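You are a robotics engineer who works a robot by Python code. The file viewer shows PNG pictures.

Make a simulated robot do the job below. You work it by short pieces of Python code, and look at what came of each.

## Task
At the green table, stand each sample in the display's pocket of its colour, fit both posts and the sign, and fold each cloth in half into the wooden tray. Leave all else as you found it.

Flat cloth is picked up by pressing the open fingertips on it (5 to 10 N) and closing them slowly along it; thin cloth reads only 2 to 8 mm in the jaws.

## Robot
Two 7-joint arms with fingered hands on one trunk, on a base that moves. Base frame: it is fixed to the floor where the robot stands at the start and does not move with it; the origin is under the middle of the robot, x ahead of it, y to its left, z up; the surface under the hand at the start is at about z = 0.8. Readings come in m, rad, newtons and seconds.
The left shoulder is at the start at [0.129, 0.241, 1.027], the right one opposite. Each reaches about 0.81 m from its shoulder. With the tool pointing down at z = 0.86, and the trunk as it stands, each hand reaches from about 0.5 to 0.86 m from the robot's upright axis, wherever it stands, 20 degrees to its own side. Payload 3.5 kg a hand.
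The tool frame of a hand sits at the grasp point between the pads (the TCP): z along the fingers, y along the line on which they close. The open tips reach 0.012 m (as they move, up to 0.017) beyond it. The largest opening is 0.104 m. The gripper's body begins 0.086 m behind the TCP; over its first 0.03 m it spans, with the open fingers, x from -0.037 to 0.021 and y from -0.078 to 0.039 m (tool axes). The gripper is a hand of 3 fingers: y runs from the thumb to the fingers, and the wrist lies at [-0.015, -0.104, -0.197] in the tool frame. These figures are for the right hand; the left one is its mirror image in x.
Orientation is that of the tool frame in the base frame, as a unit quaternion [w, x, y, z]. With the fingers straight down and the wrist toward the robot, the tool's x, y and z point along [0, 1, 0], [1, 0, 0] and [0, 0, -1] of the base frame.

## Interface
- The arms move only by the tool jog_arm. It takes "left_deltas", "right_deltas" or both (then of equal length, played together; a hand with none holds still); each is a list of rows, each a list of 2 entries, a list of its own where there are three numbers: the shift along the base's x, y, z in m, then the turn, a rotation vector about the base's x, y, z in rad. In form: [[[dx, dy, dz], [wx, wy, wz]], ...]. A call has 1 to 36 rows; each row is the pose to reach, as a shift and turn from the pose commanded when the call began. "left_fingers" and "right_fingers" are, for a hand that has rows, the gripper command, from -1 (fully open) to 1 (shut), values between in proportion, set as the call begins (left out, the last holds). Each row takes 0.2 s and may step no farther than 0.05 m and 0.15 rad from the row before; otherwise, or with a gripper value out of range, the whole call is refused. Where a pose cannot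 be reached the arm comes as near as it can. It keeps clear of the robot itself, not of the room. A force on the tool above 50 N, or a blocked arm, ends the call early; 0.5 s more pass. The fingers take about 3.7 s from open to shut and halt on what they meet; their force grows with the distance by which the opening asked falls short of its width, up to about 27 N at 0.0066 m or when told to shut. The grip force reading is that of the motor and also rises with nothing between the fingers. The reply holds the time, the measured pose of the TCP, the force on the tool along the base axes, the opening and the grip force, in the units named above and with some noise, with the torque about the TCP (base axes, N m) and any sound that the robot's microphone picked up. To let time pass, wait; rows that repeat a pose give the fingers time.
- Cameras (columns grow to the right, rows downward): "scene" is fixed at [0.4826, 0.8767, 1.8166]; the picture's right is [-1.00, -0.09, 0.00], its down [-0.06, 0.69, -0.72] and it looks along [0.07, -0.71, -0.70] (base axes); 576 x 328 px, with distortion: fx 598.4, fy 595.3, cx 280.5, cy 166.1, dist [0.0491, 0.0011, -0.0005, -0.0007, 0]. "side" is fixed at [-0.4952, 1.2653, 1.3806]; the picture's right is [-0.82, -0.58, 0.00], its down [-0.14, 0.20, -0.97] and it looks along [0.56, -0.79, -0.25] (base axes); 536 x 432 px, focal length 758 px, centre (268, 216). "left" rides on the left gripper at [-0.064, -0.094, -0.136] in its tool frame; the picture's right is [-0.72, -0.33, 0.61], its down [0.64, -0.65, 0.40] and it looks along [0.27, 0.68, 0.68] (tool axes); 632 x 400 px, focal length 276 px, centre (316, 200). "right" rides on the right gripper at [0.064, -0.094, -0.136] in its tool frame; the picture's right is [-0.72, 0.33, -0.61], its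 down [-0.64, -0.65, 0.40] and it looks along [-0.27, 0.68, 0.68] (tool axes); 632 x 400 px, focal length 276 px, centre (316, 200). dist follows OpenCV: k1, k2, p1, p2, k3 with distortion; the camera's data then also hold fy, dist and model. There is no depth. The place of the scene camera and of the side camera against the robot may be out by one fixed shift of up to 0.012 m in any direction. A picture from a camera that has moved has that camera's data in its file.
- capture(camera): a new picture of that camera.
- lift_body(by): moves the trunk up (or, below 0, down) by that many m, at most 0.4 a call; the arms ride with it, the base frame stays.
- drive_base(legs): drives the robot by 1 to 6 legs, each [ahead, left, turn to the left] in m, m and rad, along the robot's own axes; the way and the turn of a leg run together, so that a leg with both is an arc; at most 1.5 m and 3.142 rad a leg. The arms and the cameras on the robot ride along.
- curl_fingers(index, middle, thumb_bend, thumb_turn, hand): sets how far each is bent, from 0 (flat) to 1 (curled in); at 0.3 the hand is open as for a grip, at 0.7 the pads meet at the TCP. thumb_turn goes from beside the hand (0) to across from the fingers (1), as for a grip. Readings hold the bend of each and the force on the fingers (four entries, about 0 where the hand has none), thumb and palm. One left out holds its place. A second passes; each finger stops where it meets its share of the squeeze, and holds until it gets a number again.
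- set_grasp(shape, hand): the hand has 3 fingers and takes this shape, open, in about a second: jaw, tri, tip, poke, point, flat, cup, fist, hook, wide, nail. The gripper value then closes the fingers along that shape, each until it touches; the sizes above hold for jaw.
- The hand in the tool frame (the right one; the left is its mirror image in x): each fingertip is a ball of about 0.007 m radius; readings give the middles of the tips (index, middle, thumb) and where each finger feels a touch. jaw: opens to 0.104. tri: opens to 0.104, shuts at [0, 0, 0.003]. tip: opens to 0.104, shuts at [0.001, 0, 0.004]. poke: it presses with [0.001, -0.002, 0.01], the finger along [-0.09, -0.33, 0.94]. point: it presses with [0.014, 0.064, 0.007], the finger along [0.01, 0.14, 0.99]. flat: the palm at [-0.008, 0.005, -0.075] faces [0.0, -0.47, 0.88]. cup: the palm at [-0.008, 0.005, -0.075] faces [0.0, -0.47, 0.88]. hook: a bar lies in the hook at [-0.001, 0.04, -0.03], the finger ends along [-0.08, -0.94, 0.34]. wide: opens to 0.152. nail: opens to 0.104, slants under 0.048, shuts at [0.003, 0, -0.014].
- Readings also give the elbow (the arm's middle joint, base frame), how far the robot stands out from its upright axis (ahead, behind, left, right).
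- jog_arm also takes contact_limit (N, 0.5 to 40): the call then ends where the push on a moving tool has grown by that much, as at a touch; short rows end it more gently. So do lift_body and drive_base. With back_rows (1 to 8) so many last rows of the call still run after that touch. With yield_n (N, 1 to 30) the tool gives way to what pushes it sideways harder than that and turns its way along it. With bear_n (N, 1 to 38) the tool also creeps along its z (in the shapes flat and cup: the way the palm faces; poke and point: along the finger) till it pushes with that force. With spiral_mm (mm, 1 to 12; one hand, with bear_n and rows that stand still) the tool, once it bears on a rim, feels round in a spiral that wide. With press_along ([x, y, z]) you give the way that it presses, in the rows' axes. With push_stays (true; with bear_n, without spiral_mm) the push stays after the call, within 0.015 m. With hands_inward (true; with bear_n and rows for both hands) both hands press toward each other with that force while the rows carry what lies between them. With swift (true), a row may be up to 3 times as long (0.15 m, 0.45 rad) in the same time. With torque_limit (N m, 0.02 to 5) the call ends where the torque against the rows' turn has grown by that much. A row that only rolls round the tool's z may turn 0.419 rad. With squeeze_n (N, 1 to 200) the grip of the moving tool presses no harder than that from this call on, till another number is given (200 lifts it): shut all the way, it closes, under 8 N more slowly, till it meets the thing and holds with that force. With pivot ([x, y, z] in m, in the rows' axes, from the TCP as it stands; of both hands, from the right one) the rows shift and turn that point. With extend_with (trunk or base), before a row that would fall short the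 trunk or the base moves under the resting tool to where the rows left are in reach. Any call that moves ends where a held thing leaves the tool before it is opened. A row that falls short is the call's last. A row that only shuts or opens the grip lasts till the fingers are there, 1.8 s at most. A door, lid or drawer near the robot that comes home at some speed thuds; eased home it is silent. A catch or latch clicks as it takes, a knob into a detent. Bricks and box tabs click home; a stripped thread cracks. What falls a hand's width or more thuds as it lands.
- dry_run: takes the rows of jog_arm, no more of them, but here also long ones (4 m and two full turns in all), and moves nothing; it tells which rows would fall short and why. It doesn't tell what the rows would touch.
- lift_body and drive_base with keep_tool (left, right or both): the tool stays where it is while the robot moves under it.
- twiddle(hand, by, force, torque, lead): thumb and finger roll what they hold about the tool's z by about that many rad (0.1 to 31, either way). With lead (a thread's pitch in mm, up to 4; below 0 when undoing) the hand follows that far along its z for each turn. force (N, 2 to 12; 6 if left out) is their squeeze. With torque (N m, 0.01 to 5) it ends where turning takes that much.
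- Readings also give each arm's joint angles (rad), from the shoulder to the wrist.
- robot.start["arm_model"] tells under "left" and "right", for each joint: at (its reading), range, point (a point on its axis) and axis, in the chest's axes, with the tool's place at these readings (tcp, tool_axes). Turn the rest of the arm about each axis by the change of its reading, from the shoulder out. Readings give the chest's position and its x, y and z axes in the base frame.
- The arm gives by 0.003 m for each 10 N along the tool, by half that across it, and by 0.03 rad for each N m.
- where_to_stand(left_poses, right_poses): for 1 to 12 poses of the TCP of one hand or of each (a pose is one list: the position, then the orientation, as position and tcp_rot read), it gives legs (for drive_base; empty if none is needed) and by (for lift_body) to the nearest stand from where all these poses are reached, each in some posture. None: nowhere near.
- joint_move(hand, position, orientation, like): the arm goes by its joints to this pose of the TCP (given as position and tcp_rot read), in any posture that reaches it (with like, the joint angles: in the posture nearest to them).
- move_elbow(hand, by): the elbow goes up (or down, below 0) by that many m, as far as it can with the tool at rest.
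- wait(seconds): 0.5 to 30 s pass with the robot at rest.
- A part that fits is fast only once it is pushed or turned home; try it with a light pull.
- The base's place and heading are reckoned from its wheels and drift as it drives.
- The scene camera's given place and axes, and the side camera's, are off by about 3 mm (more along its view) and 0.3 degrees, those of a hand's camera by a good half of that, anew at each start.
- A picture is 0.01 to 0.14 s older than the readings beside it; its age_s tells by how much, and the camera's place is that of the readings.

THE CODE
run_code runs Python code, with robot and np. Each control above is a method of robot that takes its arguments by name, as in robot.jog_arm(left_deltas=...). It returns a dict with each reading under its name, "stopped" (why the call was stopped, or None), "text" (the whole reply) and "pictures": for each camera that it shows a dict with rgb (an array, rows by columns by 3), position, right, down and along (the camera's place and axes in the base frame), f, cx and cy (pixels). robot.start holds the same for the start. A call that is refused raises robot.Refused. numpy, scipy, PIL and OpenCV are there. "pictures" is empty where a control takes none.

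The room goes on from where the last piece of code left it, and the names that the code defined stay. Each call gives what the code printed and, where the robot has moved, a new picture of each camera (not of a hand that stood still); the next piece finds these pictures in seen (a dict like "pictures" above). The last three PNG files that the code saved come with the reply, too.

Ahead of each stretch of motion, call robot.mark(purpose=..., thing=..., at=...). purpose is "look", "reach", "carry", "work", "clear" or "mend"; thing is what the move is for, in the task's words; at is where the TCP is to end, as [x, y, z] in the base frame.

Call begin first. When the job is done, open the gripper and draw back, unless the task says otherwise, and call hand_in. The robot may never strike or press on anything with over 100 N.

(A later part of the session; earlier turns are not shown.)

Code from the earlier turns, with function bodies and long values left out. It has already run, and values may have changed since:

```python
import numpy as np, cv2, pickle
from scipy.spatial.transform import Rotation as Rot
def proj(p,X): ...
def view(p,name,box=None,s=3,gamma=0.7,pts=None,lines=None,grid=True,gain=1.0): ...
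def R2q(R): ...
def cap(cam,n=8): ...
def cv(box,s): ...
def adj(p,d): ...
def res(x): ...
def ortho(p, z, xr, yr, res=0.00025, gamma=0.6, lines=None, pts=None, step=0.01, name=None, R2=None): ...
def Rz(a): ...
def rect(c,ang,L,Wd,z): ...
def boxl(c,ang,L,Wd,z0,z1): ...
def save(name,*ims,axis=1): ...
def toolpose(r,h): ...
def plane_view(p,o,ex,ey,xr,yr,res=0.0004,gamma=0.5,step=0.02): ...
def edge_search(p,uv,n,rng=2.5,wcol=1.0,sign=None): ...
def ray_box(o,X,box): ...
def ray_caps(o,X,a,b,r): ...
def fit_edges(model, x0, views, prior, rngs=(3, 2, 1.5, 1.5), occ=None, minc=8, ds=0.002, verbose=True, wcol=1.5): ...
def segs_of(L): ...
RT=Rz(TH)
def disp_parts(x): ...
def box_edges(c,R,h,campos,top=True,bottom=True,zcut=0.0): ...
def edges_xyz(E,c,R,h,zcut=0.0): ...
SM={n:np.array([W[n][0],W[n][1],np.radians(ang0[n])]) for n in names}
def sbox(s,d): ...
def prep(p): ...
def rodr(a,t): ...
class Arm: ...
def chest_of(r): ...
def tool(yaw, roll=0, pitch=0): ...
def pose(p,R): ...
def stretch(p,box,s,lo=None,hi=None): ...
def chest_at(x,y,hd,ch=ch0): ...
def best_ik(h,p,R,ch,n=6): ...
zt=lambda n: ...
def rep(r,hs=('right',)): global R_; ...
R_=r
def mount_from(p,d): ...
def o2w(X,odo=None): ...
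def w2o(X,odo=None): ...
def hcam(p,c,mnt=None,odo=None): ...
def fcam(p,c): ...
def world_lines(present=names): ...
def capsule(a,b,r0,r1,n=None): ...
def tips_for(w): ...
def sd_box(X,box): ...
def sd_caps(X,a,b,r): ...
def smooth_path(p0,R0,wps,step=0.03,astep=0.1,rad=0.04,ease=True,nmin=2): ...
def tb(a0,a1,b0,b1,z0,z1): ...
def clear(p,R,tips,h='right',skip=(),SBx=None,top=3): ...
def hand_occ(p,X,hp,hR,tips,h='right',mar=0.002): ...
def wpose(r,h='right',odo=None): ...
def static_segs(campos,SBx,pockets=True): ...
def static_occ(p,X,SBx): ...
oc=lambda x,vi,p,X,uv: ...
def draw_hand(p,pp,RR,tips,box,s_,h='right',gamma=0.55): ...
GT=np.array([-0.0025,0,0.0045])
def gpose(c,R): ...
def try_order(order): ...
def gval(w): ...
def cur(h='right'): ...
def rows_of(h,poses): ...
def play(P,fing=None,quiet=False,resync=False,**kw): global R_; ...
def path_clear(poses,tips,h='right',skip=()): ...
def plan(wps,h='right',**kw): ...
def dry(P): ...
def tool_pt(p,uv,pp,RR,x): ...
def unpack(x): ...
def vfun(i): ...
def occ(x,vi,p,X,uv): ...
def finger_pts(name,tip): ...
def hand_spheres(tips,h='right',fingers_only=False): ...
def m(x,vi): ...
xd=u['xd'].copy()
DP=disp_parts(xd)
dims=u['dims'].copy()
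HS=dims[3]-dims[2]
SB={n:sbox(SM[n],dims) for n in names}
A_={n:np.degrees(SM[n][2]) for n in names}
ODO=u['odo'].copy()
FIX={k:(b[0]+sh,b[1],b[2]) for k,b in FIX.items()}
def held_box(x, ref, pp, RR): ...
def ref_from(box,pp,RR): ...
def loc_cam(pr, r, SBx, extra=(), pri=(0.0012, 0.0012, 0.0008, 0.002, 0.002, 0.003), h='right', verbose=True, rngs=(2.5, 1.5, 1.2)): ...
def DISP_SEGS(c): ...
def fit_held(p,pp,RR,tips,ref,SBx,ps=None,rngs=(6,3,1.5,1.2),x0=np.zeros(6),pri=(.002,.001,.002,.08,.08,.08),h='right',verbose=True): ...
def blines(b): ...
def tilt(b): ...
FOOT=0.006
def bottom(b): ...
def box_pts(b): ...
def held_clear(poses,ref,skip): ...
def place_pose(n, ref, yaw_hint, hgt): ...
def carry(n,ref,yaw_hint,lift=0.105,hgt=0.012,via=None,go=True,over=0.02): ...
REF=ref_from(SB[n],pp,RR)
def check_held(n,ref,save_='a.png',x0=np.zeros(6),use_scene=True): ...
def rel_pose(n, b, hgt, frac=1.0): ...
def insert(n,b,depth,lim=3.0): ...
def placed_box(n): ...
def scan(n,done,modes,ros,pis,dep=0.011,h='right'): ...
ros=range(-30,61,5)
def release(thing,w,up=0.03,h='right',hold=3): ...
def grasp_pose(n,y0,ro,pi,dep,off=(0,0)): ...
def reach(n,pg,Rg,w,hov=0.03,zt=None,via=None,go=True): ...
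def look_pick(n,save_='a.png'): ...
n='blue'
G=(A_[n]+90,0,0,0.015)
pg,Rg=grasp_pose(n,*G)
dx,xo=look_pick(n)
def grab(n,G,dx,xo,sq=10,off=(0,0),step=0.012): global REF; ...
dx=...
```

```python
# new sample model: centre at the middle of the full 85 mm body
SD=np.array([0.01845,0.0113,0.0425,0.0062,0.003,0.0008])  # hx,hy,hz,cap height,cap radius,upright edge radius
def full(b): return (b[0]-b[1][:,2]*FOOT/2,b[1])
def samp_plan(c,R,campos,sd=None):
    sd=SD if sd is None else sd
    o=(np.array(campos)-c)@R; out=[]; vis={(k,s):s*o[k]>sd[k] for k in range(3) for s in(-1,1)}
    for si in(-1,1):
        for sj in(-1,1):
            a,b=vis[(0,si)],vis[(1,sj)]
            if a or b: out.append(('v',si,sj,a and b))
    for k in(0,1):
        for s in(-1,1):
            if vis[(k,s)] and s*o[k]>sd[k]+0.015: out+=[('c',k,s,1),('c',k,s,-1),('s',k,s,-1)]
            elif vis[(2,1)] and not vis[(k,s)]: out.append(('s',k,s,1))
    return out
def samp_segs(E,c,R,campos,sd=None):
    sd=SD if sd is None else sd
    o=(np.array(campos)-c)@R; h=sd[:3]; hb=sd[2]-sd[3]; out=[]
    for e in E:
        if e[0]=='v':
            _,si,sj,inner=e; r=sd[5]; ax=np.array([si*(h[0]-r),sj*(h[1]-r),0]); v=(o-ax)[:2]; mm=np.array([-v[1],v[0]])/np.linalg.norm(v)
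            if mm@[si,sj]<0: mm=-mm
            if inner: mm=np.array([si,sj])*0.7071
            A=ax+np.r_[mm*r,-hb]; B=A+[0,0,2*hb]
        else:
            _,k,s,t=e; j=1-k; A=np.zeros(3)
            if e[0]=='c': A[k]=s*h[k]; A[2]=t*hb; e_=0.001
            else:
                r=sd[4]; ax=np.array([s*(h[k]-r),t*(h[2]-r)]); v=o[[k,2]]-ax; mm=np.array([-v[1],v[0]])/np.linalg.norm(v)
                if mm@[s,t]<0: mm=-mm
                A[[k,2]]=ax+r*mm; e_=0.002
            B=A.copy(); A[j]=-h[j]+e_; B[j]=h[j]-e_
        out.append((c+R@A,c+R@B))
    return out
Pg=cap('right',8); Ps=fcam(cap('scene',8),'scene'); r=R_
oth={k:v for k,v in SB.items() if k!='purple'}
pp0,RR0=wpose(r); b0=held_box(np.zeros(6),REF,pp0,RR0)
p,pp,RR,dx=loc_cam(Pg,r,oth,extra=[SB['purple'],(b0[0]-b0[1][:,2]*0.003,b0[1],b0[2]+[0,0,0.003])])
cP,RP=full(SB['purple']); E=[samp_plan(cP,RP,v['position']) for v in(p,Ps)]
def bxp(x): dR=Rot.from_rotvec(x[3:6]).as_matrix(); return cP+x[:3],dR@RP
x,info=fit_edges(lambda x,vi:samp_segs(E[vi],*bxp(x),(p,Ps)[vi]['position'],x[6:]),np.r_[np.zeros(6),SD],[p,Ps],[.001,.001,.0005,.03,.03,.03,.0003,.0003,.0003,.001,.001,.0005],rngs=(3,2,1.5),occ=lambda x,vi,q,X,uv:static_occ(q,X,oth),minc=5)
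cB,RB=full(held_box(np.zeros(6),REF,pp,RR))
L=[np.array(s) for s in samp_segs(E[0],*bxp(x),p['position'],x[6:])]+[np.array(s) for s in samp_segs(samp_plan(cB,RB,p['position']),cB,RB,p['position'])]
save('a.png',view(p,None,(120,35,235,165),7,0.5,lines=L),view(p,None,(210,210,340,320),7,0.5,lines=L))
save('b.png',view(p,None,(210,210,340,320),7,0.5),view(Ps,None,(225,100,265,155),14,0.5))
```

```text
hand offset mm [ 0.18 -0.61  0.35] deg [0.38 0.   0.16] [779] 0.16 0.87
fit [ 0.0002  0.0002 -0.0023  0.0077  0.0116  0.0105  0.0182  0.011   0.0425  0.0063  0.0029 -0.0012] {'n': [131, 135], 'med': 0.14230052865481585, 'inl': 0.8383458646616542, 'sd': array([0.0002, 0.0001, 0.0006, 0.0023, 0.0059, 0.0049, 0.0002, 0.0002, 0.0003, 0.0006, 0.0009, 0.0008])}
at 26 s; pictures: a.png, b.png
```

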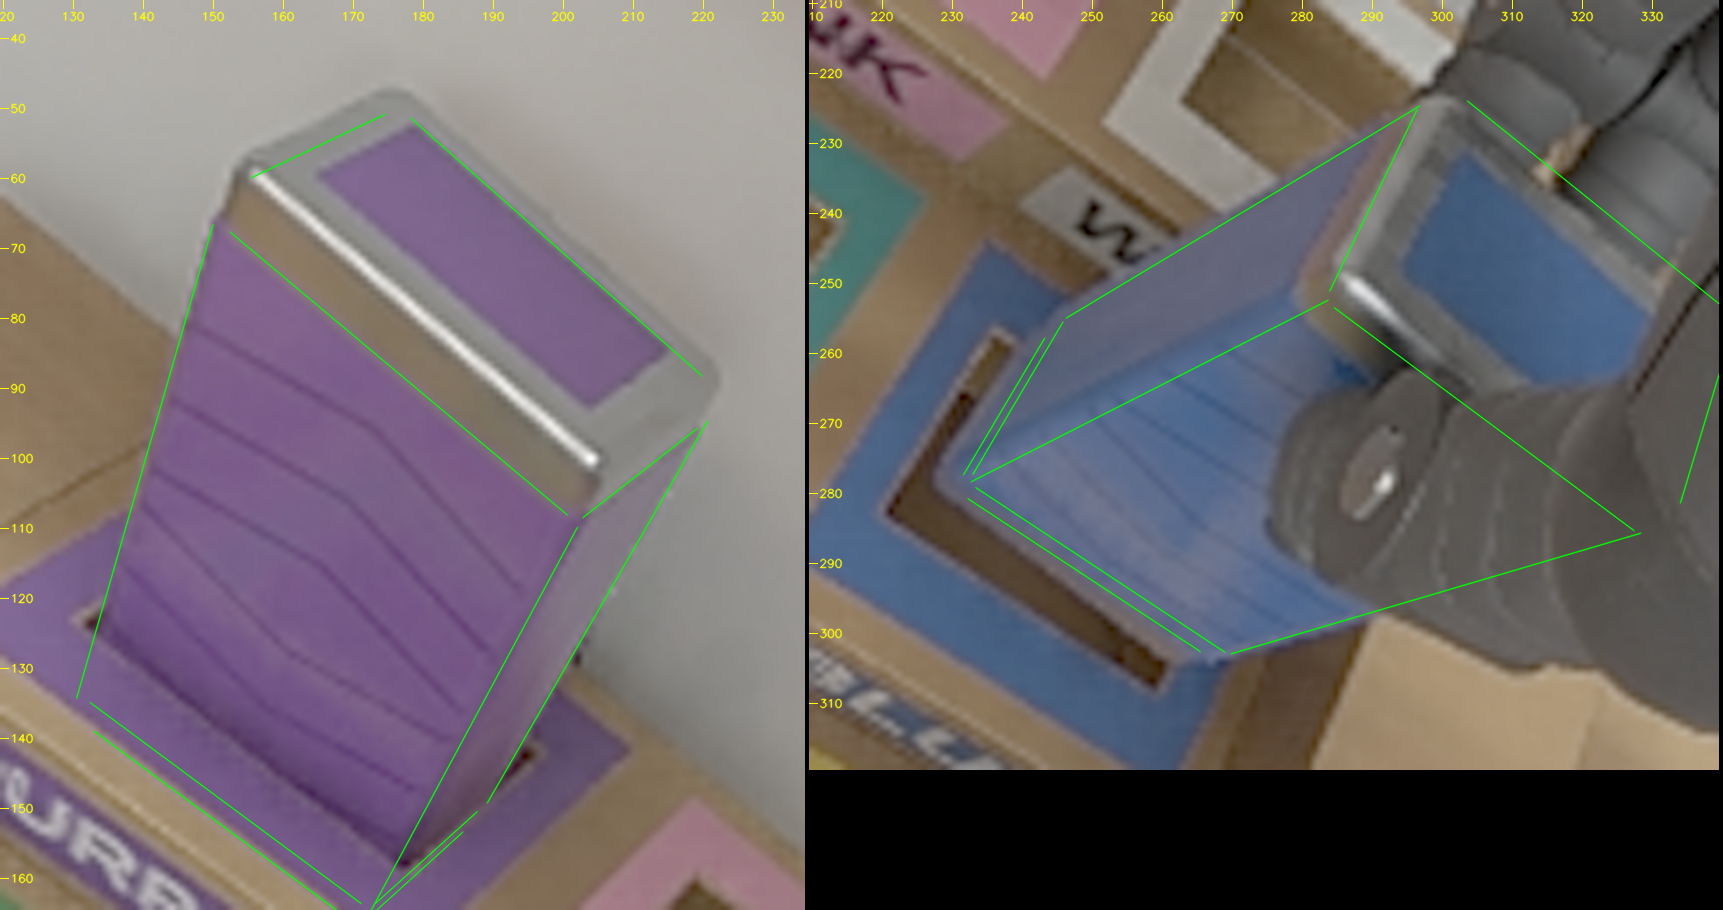

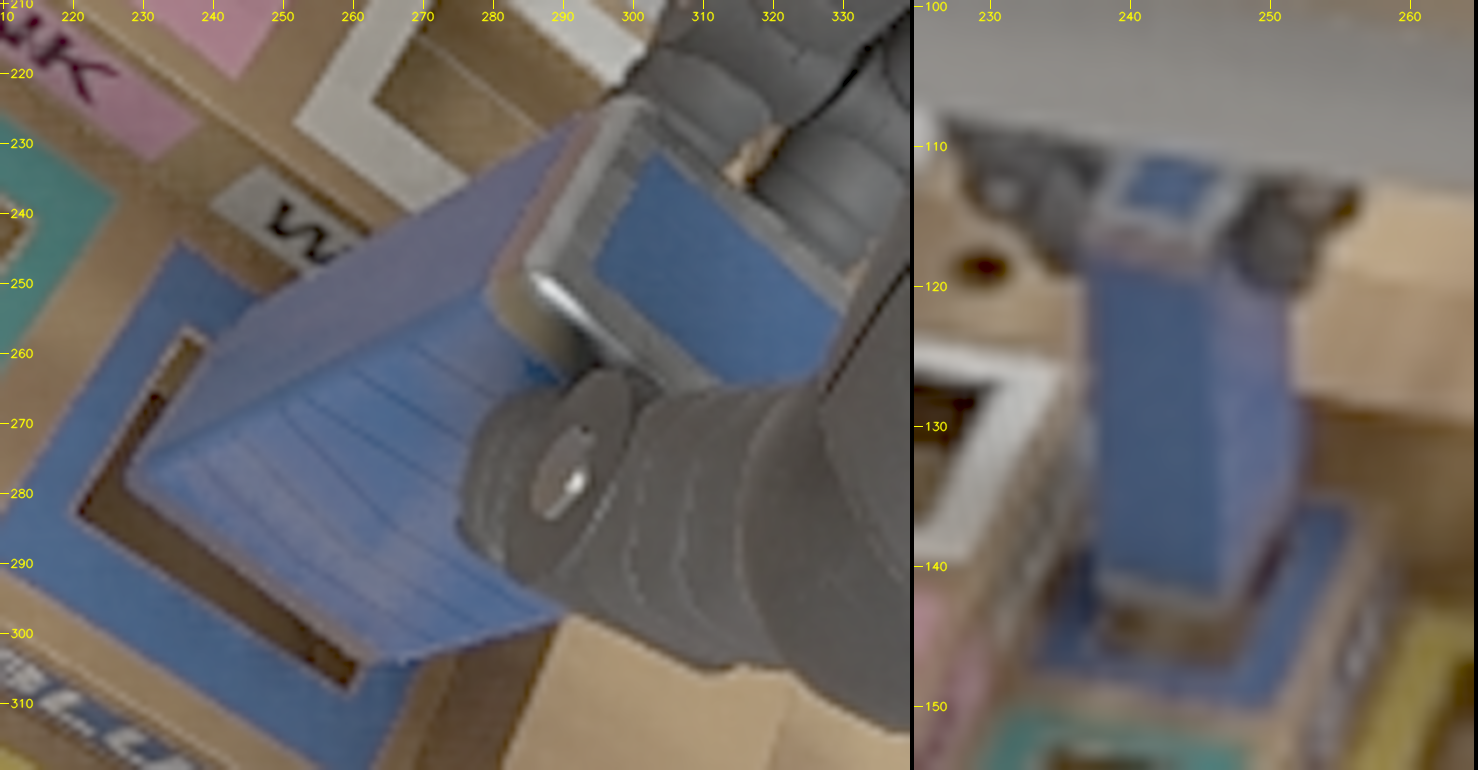

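```python
SD=np.array([0.0183,0.0111,0.0425,0.008,0.002,0.0008,0.006])  # + foot cap height
def samp_segs(E,c,R,campos,sd=None):
    sd=SD if sd is None else sd
    o=(np.array(campos)-c)@R; h=sd[:3]; zb={1:sd[2]-sd[3],-1:-sd[2]+sd[6]}; out=[]
    for e in E:
        if e[0]=='v':
            _,si,sj,inner=e; r=sd[5]; ax=np.array([si*(h[0]-r),sj*(h[1]-r),0]); v=(o-ax)[:2]; mm=np.array([-v[1],v[0]])/np.linalg.norm(v)
            if mm@[si,sj]<0: mm=-mm
            if inner: mm=np.array([si,sj])*0.7071
            A=ax+np.r_[mm*r,zb[-1]]; B=A.copy(); B[2]=zb[1]
        else:
            _,k,s,t=e; j=1-k; A=np.zeros(3)
            if e[0]=='c': A[k]=s*h[k]; A[2]=zb[t]; e_=0.001
            else:
                r=sd[4]; ax=np.array([s*(h[k]-r),t*(h[2]-r)]); v=o[[k,2]]-ax; mm=np.array([-v[1],v[0]])/np.linalg.norm(v)
                if mm@[s,t]<0: mm=-mm
                A[[k,2]]=ax+r*mm; e_=0.002
            B=A.copy(); A[j]=-h[j]+e_; B[j]=h[j]-e_
        out.append((c+R@A,c+R@B))
    return out
x,info=fit_edges(lambda x,vi:samp_segs(E[vi],*bxp(x),(p,Ps)[vi]['position'],x[6:]),np.r_[0.0003,0.0003,0,0.007,0.01,0.01,SD],[p,Ps],[.001,.001,.0005,.03,.03,.03,.0003,.0003,.00001,.001,.001,.0002,.001],rngs=(1.2,1.2,1.0),occ=lambda x,vi,q,X,uv:static_occ(q,X,oth),minc=4,ds=0.001)
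L=[np.array(s) for s in samp_segs(E[0],*bxp(x),p['position'],x[6:])]
SD[:2]=x[6:8]; SD[3:5]=x[9:11]
def held_occ(q,X,vi,pp,RR,tips,SBx,h='right'):
    k=static_occ(q,X,SBx)|hand_occ(q,X,pp,RR,tips,h,mar=0.0015 if vi==0 else 0.003)
    if vi==1:
        s,_=hand_spheres(tips,h); Cc=pp+s[:,:3]@RR.T
        for c,rr in zip(Cc[::3],s[::3,3]): k|=ray_caps(np.array(q['position']),X,c,c+1e-4,rr+0.001)
        k|=ray_box(np.array(q['position']),X,FIX['shelf'])
    return k
def fit_held(p,pp,RR,tips,ref,SBx,ps=None,rngs=(4,2.5,1.5,1.2),x0=np.zeros(6),pri=(.0012,.0008,.0008,.06,.06,.06),h='right',verbose=True,starts=None):
    vs=[p]+([ps] if ps is not None else [])
    def run(x0,rngs,drop):
        E=[[e for e in samp_plan(*full(held_box(x0,ref,pp,RR)),v['position']) if not drop(e)] for v in vs]
        mm=lambda x,vi: samp_segs(E[vi],*full(held_box(x,ref,pp,RR)),vs[vi]['position'])
        oc=lambda x,vi,q,X,uv: held_occ(q,X,vi,pp,RR,tips,SBx,h)
        return fit_edges(mm,x0,vs,pri,rngs=rngs,occ=oc,ds=0.0015,verbose=False,minc=4)
    x,info=run(x0,rngs[:2],lambda e:e[0]!='v' and not(e[0]=='c' and e[3]==1))
    x,info=run(x,rngs[2:],lambda e:e[0]=='c' and e[3]==-1)
    b=held_box(x,ref,pp,RR)
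    if verbose: print('held shift mm',(x[:3]*1000).round(2),'deg',np.degrees(x[3:]).round(2),info['n'],round(info['med'],2),round(info['inl'],2),'sd',(info['sd']*[1e3,1e3,1e3,57,57,57]).round(2))
    return b,x
def slines(b,p): c,R=full(b); return [np.array(s) for s in samp_segs(samp_plan(c,R,p['position']),c,R,p['position'])]
def foot_report(n,b):
    e=(bottom(b)-DP[n][0])@Rz(xd[2]); ya=(np.degrees(np.arctan2(b[1][1,0],b[1][0,0])-xd[2]))%180-90
    print('foot vs pocket (a,b,z) mm',(e*1000).round(2),'tilt',tilt(b),'yaw',round(ya,2))
b1,xh=fit_held(p,pp,RR,r['right_fingertips'],REF,SB); foot_report(n,b1)
b,xh=fit_held(p,pp,RR,r['right_fingertips'],REF,SB,ps=Ps); foot_report(n,b)
save('a.png',view(p,None,(120,35,235,165),7,0.5,lines=L),view(p,None,(210,210,340,320),7,0.5,lines=slines(b,p)))
save('b.png',view(Ps,None,(225,100,265,155),14,0.5,lines=slines(b,Ps)))
```

```text
fit [ 0.0002  0.0002 -0.0001  0.0035  0.0072  0.0085  0.0185  0.0111  0.0425  0.008   0.0023  0.0001  0.006 ] {'n': [276, 278], 'med': 0.1284113263972938, 'inl': 0.8429602888086642, 'sd': array([0.0001, 0.    , 0.0004, 0.0014, 0.004 , 0.0034, 0.0001, 0.0002, 0.    , 0.0004, 0.0007, 0.0005, 0.001 ])}
held shift mm [ 1.01 -0.27 -2.93] deg [2.61 1.7  2.76] [171] 0.14 0.92 sd [0.18 0.35 0.53 0.15 0.1  0.23]
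foot vs pocket (a,b,z) mm [-3.81  2.69 15.32] tilt [ 2.69 -2.2 ] yaw -2.55
held shift mm [ 1.12 -0.52 -3.31] deg [2.45 1.68 2.79] [172, 142] 0.16 0.86 sd [0.12 0.2  0.31 0.11 0.09 0.21]
foot vs pocket (a,b,z) mm [-3.86  2.75 15.69] tilt [ 2.53 -2.16] yaw -2.58
at 26 s; pictures: a.png, b.png
```

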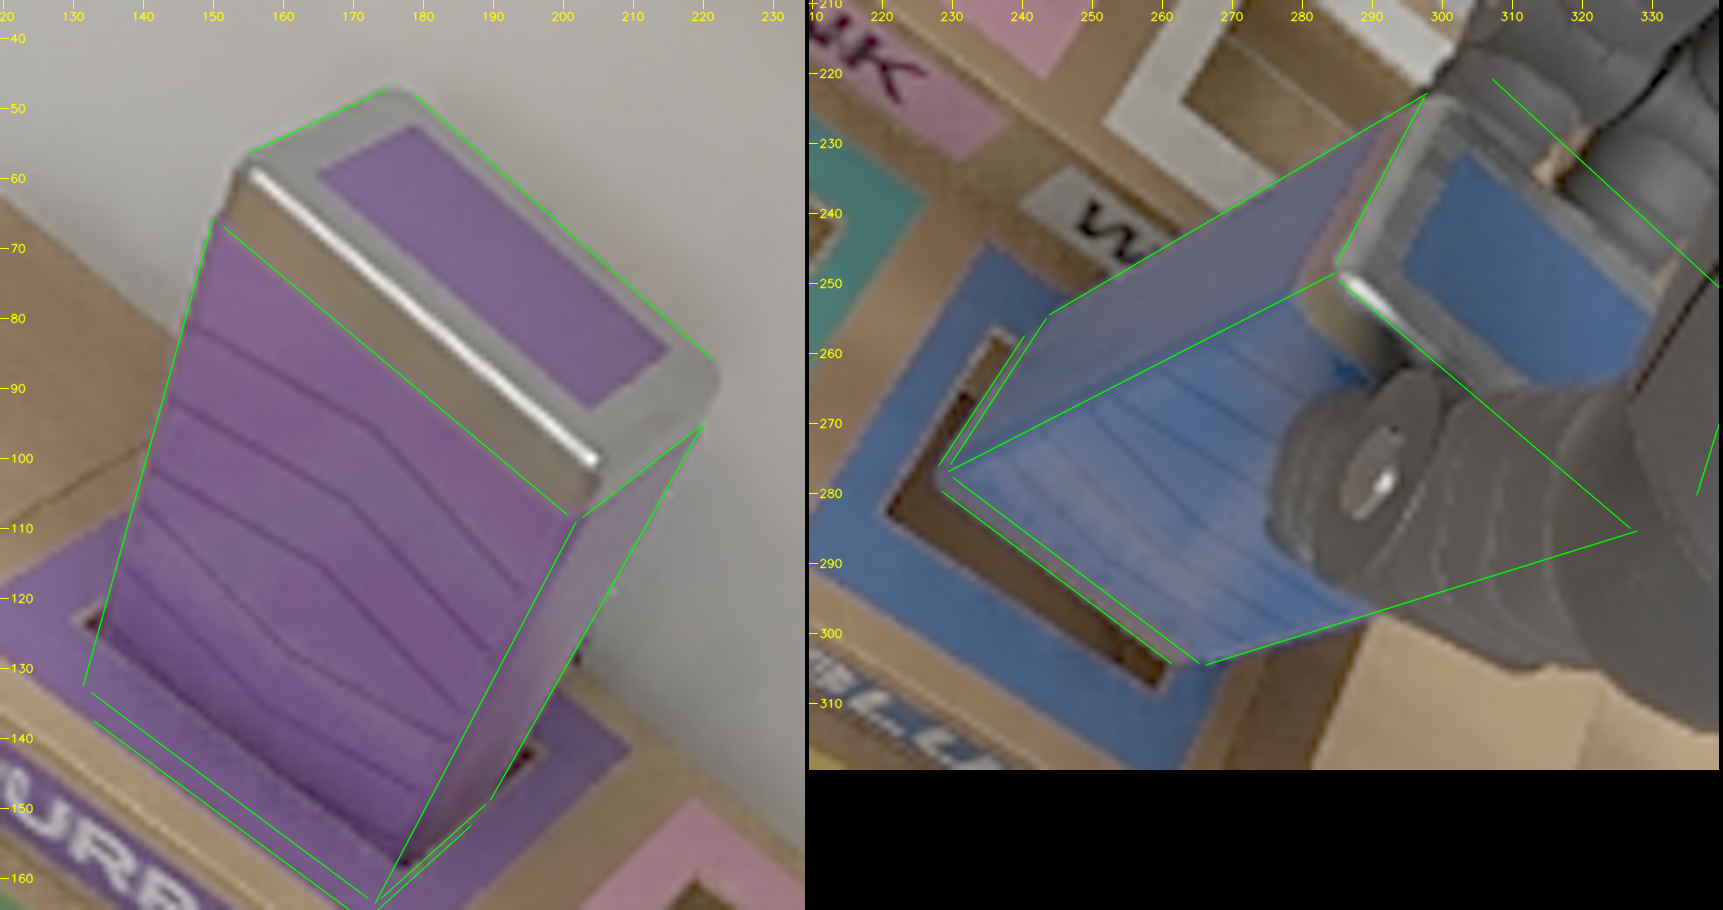

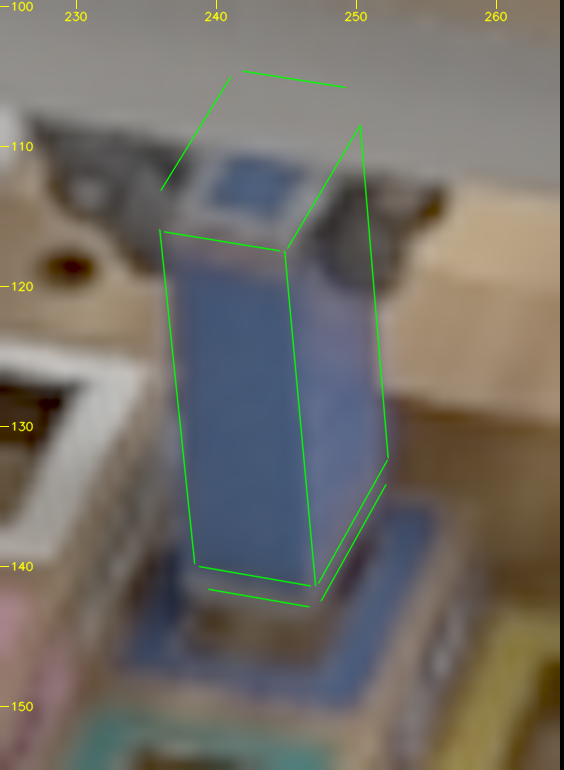

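```python
SD[:]=[0.0184,0.0111,0.0425,0.008,0.0023,0.0003,0.006]
def fit_held(p,pp,RR,tips,ref,SBx,ps=None,r1=(4,2.5,1.5),r2=(1.5,1.2,1.2),x0=np.zeros(6),pri=(.0008,.0005,.0005,.05,.05,.05),h='right',verbose=True,wcol=4):
    vs=[p]+([ps] if ps is not None else [])
    def run(x1,rngs,drop,pri):
        E=[[e for e in samp_plan(*full(held_box(x1,ref,pp,RR)),v['position']) if not drop(e)] for v in vs]
        mm=lambda x,vi: samp_segs(E[vi],*full(held_box(x,ref,pp,RR)),vs[vi]['position'])
        oc=lambda x,vi,q,X,uv: held_occ(q,X,vi,pp,RR,tips,SBx,h)
        return fit_edges(mm,x1,vs,pri,rngs=rngs,occ=oc,ds=0.0015,verbose=False,minc=5,wcol=wcol)
    x,info=run(x0,r1,lambda e:e[0]!='v',np.array(pri)*[.3,.3,.3,1,1,1])
    x,info=run(x,r2,lambda e:e[0]=='c' and e[3]==-1,pri)
    b=held_box(x,ref,pp,RR)
    if verbose: print('held shift mm',(x[:3]*1000).round(2),'deg',np.degrees(x[3:]).round(2),info['n'],round(info['med'],2),round(info['inl'],2),'sd',(info['sd']*[1e3,1e3,1e3,57,57,57]).round(2))
    return b,x
Rn=tool(0,0,0); REFn=(GT+Rn.T@[0,0,-(HS/2-0.015)],REF[1]); print(REFn[0],REF[0])
b1,xh=fit_held(p,pp,RR,r['right_fingertips'],REFn,SB); foot_report(n,b1)
b,xh=fit_held(p,pp,RR,r['right_fingertips'],REFn,SB,ps=Ps); foot_report(n,b)
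save('a.png',view(p,None,(210,210,340,320),7,0.5,lines=slines(b,p)),view(Ps,None,(225,100,265,155),14,0.5,lines=slines(b,Ps)))
```

```text
[-0.0025  0.      0.0288] [-0.0032  0.      0.0298]
held shift mm [ 0.29 -0.08 -1.28] deg [2.56 1.7  3.74] [177] 0.16 0.88 sd [0.16 0.31 0.48 0.15 0.09 0.19]
foot vs pocket (a,b,z) mm [-3.52  2.66 14.69] tilt [ 2.63 -2.22] yaw -3.53
held shift mm [ 1.56 -2.65  0.43] deg [-0.5   0.28  4.03] [175, 144] 0.18 0.81 sd [0.11 0.21 0.28 0.13 0.08 0.17]
foot vs pocket (a,b,z) mm [-2.45  2.07 12.88] tilt [-0.34 -0.63] yaw -3.78
at 26 s; pictures: a.png
```

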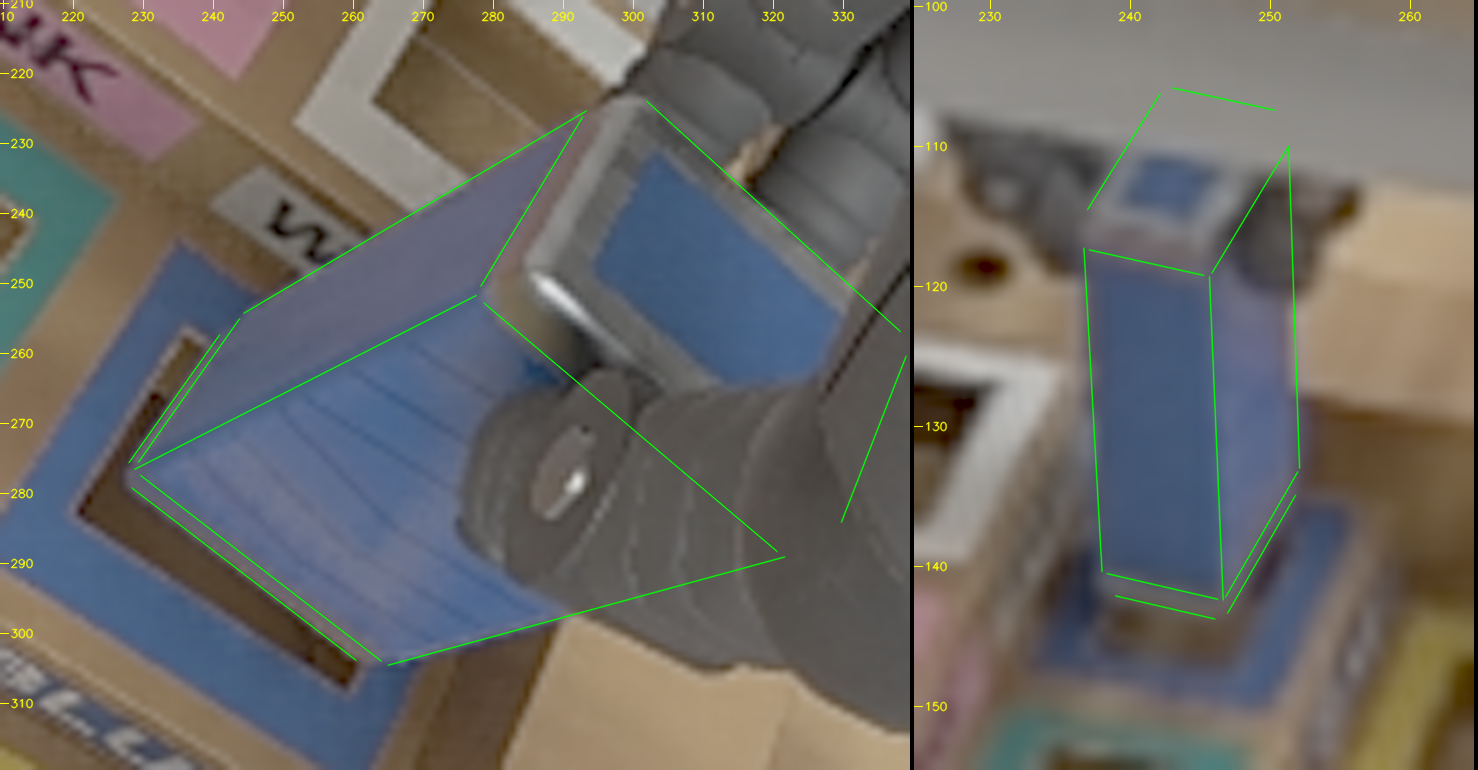

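```python
b=(b[0]+RT@[0.0004,-0.0001,0],b[1],b[2])
def insert(n,b,depth=0.021,lim=3.0):
    h0=(bottom(b)-DP[n][0])[2]
    hs=[h for h in(0.007,0.003) if h<h0-0.001]+list(np.arange(-0.002,-depth+0.001,-0.005))+[-depth]
    ps=[rel_pose(n,b,h) for h in hs]; z0=cur()[0][2]
    r=play({'right':ps},contact_limit=lim); d=z0-wpose(r)[0][2]-h0
    print('foot depth mm',round(d*1000,1)); return d
d=insert(n,b)
```

```text
right err mm [-0.5 -0.8  4.3] deg [-0.09  0.13  0.21]
t 28.3 stopped stopped in row 7 (right hand): the force on the tool changed by as much as was asked; the commanded pose now lies on the row's line, as far along as the tool got
right p [0.6671, -0.1901, 0.9104] F [-0.4, 0.7, 0.1] M [-0.1, -0.08, -0.04] w 0.0186 gf 10.1 bend [0.64, 0.64, 0.62, 1.0] ff [6.4, 3.3, 0.0, 0.1, 9.7, 0.1]
right joints allow a turn about the tool's z of: [2.269, -1.745] | stopped in row 7 (right hand): the force on the tool changed by as much as was asked; the commanded pose now lies on the row's line, as far along as the tool got
foot depth mm 16.7
at 28 s; pictures: scene, right, side
```

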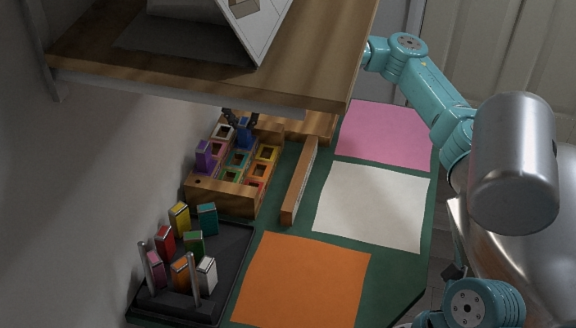

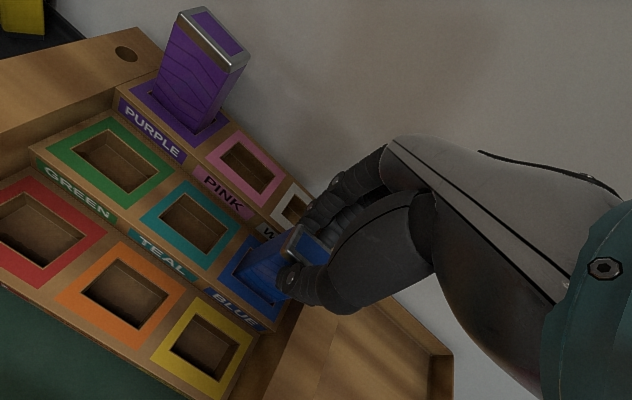

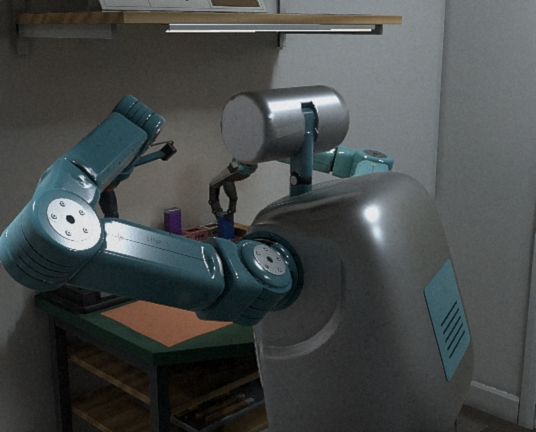

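```python
SB['blue']=placed_box('blue')
def table_(n,mode,y0,ros,pis,dep):
    w=dims[0] if mode=='N' else dims[1]; S1={k:v for k,v in SB.items() if k!=n}; y1=np.degrees(xd[2])+(90 if mode=='N' else 0)
    for pi in pis:
        for ro in ros:
            pg,R=grasp_pose(n,y0,ro,pi,dep); a=clear(pg,R,tips_for(w+0.006),SBx=S1,top=2); k1=best_ik('right',w2o(pg),R,chest_of(R_),3)[0]
            R=tool(y1,ro,pi); pq=gpose(placed_box(n)[0]+[0,0,HS/2-dep],R); b=clear(pq,R,tips_for(w+0.005),SBx=S1,top=1); k2=best_ik('right',w2o(pq),R,chest_of(R_),3)[0]
            print(ro,pi,a,b,k1,k2)
table_('green','N',A_['green'],(0,15,25,35),(0,5),0.011)
table_('yellow','N',A_['yellow'],(10,15,20,30),(0,5),0.010)
table_('red','N',A_['red'],(10,15,20,30),(0,5),0.010)
```

```text
0 0 [(-0.2, 'red', 'middle1'), (28.7, 'pink', 'index1')] [(27.0, 'blockL', 'middle2')] 0.45 0.45
15 0 [(1.7, 'red', 'middle1'), (26.0, 'pink', 'index1')] [(25.8, 'blockL', 'index2')] 0.45 0.45
25 0 [(2.6, 'red', 'middle1'), (23.5, 'pink', 'index1')] [(24.3, 'blockL', 'index2')] 0.45 0.45
35 0 [(3.5, 'red', 'middle1'), (17.9, 'orange', 'index0')] [(23.0, 'blockL', 'index2')] 0.45 0.45
0 5 [(1.7, 'red', 'middle1'), (30.1, 'pink', 'index1')] [(28.5, 'purple', 'middle2')] 0.45 0.45
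15 5 [(3.6, 'red', 'middle2'), (28.0, 'pink', 'index1')] [(28.1, 'blockL', 'index2')] 0.45 0.45
25 5 [(4.8, 'red', 'middle1'), (23.5, 'orange', 'index1')] [(26.6, 'blockL', 'index2')] 0.45 0.45
35 5 [(5.9, 'red', 'middle1'), (17.0, 'orange', 'index0')] [(25.0, 'blockL', 'index2')] 0.45 0.45
10 0 [(-0.5, 'red', 'index1'), (0.1, 'wall', 'middle0')] [(6.6, 'blockR', 'thumb2')] 0.45 0.45
15 0 [(-1.3, 'red', 'index1'), (2.0, 'wall', 'middle1')] [(6.4, 'blockR', 'thumb2')] 0.45 0.45
20 0 [(-2.0, 'red', 'index1'), (2.9, 'wall', 'middle1')] [(6.2, 'blockR', 'thumb2')] 0.45 0.45
30 0 [(-3.9, 'red', 'index1'), (4.9, 'wall', 'middle1')] [(5.8, 'blockR', 'thumb2')] 0.45 0.45
10 5 [(0.8, 'red', 'index1'), (2.1, 'wall', 'middle1')] [(4.3, 'blockR', 'thumb2')] 0.45 0.45
15 5 [(0.1, 'red', 'index1'), (3.2, 'wall', 'middle1')] [(4.1, 'blockR', 'thumb2')] 0.45 0.45
20 5 [(-0.4, 'red', 'index1'), (4.4, 'wall', 'middle1')] [(4.0, 'blockR', 'thumb2')] 0.45 0.45
30 5 [(-2.1, 'red', 'index1'), (6.9, 'teal', 'thumb1')] [(3.7, 'blockR', 'thumb2')] 0.45 0.45
10 0 [(1.1, 'pink', 'middle1'), (1.3, 'yellow', 'thumb1')] [(5.7, 'blockL', 'index2')] 0.45 0.45
15 0 [(0.4, 'pink', 'middle1'), (0.7, 'yellow', 'thumb1')] [(5.0, 'blockL', 'index2')] 0.45 0.45
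20 0 [(-0.2, 'pink', 'middle1'), (0.3, 'yellow', 'thumb1')] [(4.4, 'blockL', 'index2')] 0.45 0.45
30 0 [(-1.6, 'pink', 'middle1'), (-0.0, 'yellow', 'thumb1')] [(3.1, 'blockL', 'index2')] 0.45 0.45
10 5 [(-1.7, 'yellow', 'thumb1'), (1.6, 'wall', 'flange')] [(8.1, 'blockL', 'index2')] 0.45 0.45
15 5 [(-2.3, 'yellow', 'thumb1'), (1.5, 'pink', 'middle1')] [(7.3, 'blockL', 'index2')] 0.45 0.45
20 5 [(-2.7, 'yellow', 'thumb1'), (0.9, 'pink', 'middle1')] [(6.6, 'blockL', 'index2')] 0.45 0.45
30 5 [(-2.9, 'yellow', 'thumb1'), (-0.2, 'pink', 'middle1')] [(5.1, 'blockL', 'index2')] 0.45 0.45
at 28 s; pictures: none, as the robot has not moved
```

```python
def look_pick(n,save_='a.png'):
    Pg=cap('right',6); r=R_; p,pp,RR,dx=loc_cam(Pg,r,{k:v for k,v in SB.items() if k not in PLACED},extra=[SB[k] for k in PLACED],pri=(.0008,.0008,.0005,.002,.002,.003))
    b0=SB[n]; E=[e for e in samp_plan(*full(b0),p['position']) if not(e[0]=='s' and e[3]==-1)]; oth={k:v for k,v in SB.items() if k!=n}
    bx=lambda x:(b0[0]+[x[0],x[1],0],Rz(x[2])@b0[1],b0[2])
    oc=lambda x,vi,q,X,uv: static_occ(q,X,oth)|hand_occ(q,X,pp,RR,r['right_fingertips'],mar=0.002)
    x,info=fit_edges(lambda x,vi:samp_segs(E,*full(bx(x)),p['position']),np.zeros(3),[p],[.0005,.0005,.02],rngs=(1.5,1.2),occ=oc,verbose=False,minc=5,wcol=4)
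    print('sample off mm',(x[:2]*1000).round(2),'deg',round(np.degrees(x[2]),2),info['n'],info['inl'])
    uv=proj(p,b0[0])[0]; view(p,save_,(uv[0]-80,uv[1]-110,uv[0]+130,uv[1]+80),4.5,0.5,lines=slines(bx(x),p)+[l for k,b in oth.items() for l in slines(b,p)])
    return dx,x
PLACED=['purple','blue']
release('blue sample',0.034,up=0.04)
n='green'; G=(A_[n],20,4,0.012); pg,Rg=grasp_pose(n,*G)
reach(n,pg,Rg,0.043,zt=0.975); dx,xo=look_pick(n)
```

```text
right err mm [-0.3  0.6 -0.6] deg [-0.  0.  0.]
t 31.0 stopped None
right p [0.6668, -0.1895, 0.9498] F [-0.3, -0.7, 0.1] M [0.08, -0.04, 0.05] w 0.0321 gf 0.1 bend [0.57, 0.57, 0.58, 1.0] ff [0.0, 0.0, 0.0, 0.0, 0.1, 0.0]
right joints allow a turn about the tool's z of: [2.094, -1.571]
15 hand ((10.3, 'purple', 'index2'), 3) every row is in reach
right err mm [0.4 0.7 0. ] deg [ 0.18 -0.2  -0.08]
t 34.4 stopped None
right p [0.7221, 0.1408, 0.9124] F [1.7, -0.3, -0.6] M [0.02, 0.15, 0.03] w 0.0414 gf 0.1 bend [0.53, 0.53, 0.54, 1.0] ff [0.0, 0.0, 0.0, 0.0, 0.0, 0.0]
right joints allow a turn about the tool's z of: [1.745, -1.745]
hand offset mm [ 0.99 -0.17 -0.42] deg [-0.11  0.05  0.03] [256] 0.18 0.84
sample off mm [-0.02  0.5 ] deg -0.33 [38] 0.7894736842105263
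at 34 s; pictures: scene, right, side, a.png
```

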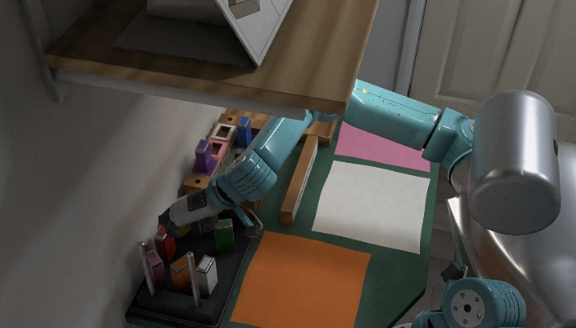

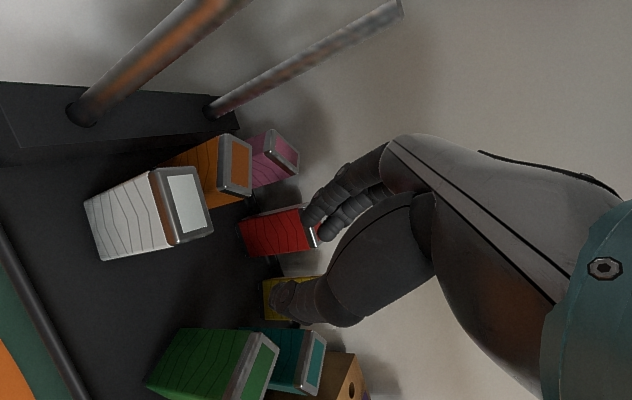

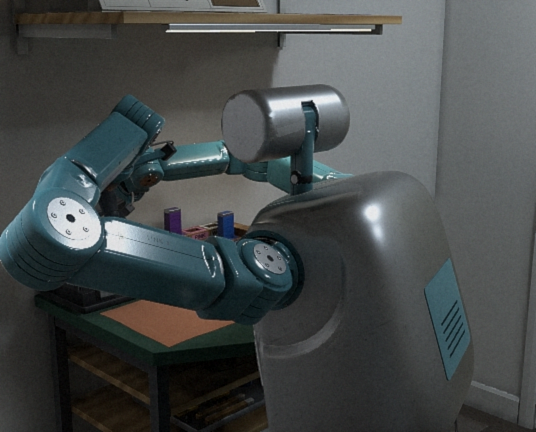

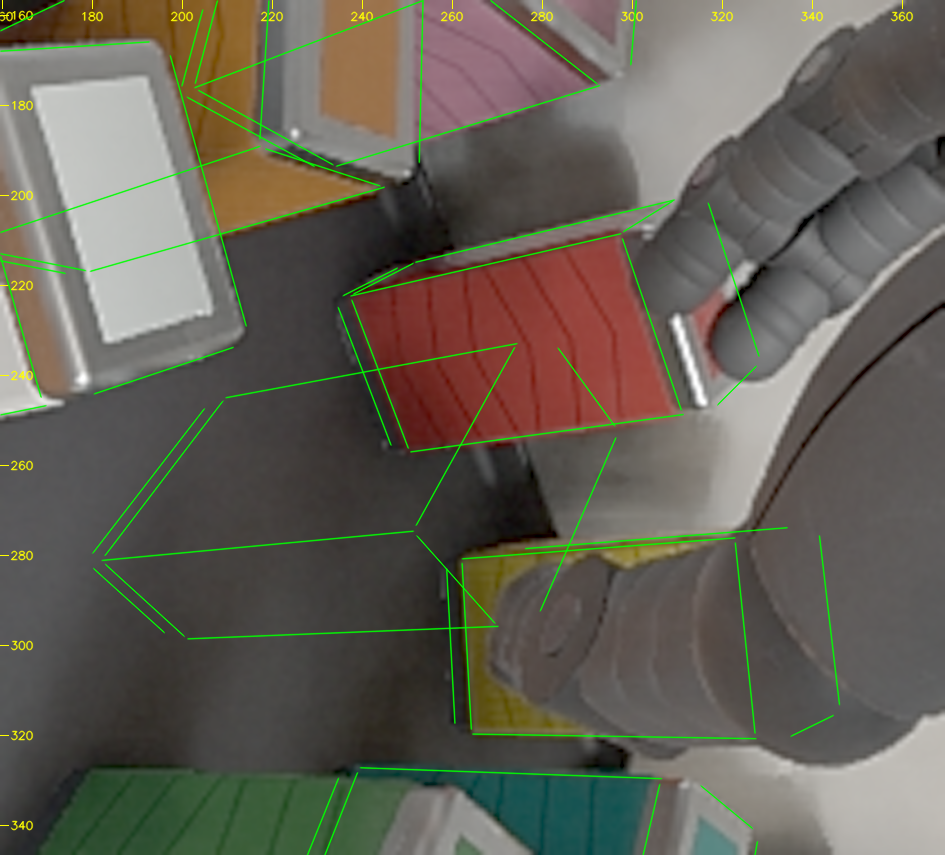

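```python
Pg=cap('right',6); Ps=fcam(cap('scene',8),'scene'); r=R_
oth={k:v for k,v in SB.items() if k!='green'}
p,pp,RR,dx=loc_cam(Pg,r,{k:v for k,v in oth.items() if k not in PLACED},extra=[SB[k] for k in PLACED],pri=(.0008,.0008,.0005,.002,.002,.003))
view(p,'a.png',(60,100,400,400),3.6,0.5,lines=[l for b in oth.values() for l in slines(b,p)])
view(Ps,'b.png',(120,100,330,328),5.5,0.55,lines=[l for b in oth.values() for l in slines(b,Ps)])
ortho(Ps,0.891,(0.62,0.74),(0.04,0.17),0.0002,name='c.png')
```

```text
hand offset mm [ 0.95 -0.15 -0.32] deg [-0.13  0.03  0.03] [302] 0.22 0.81
at 34 s; pictures: a.png, b.png, c.png
```

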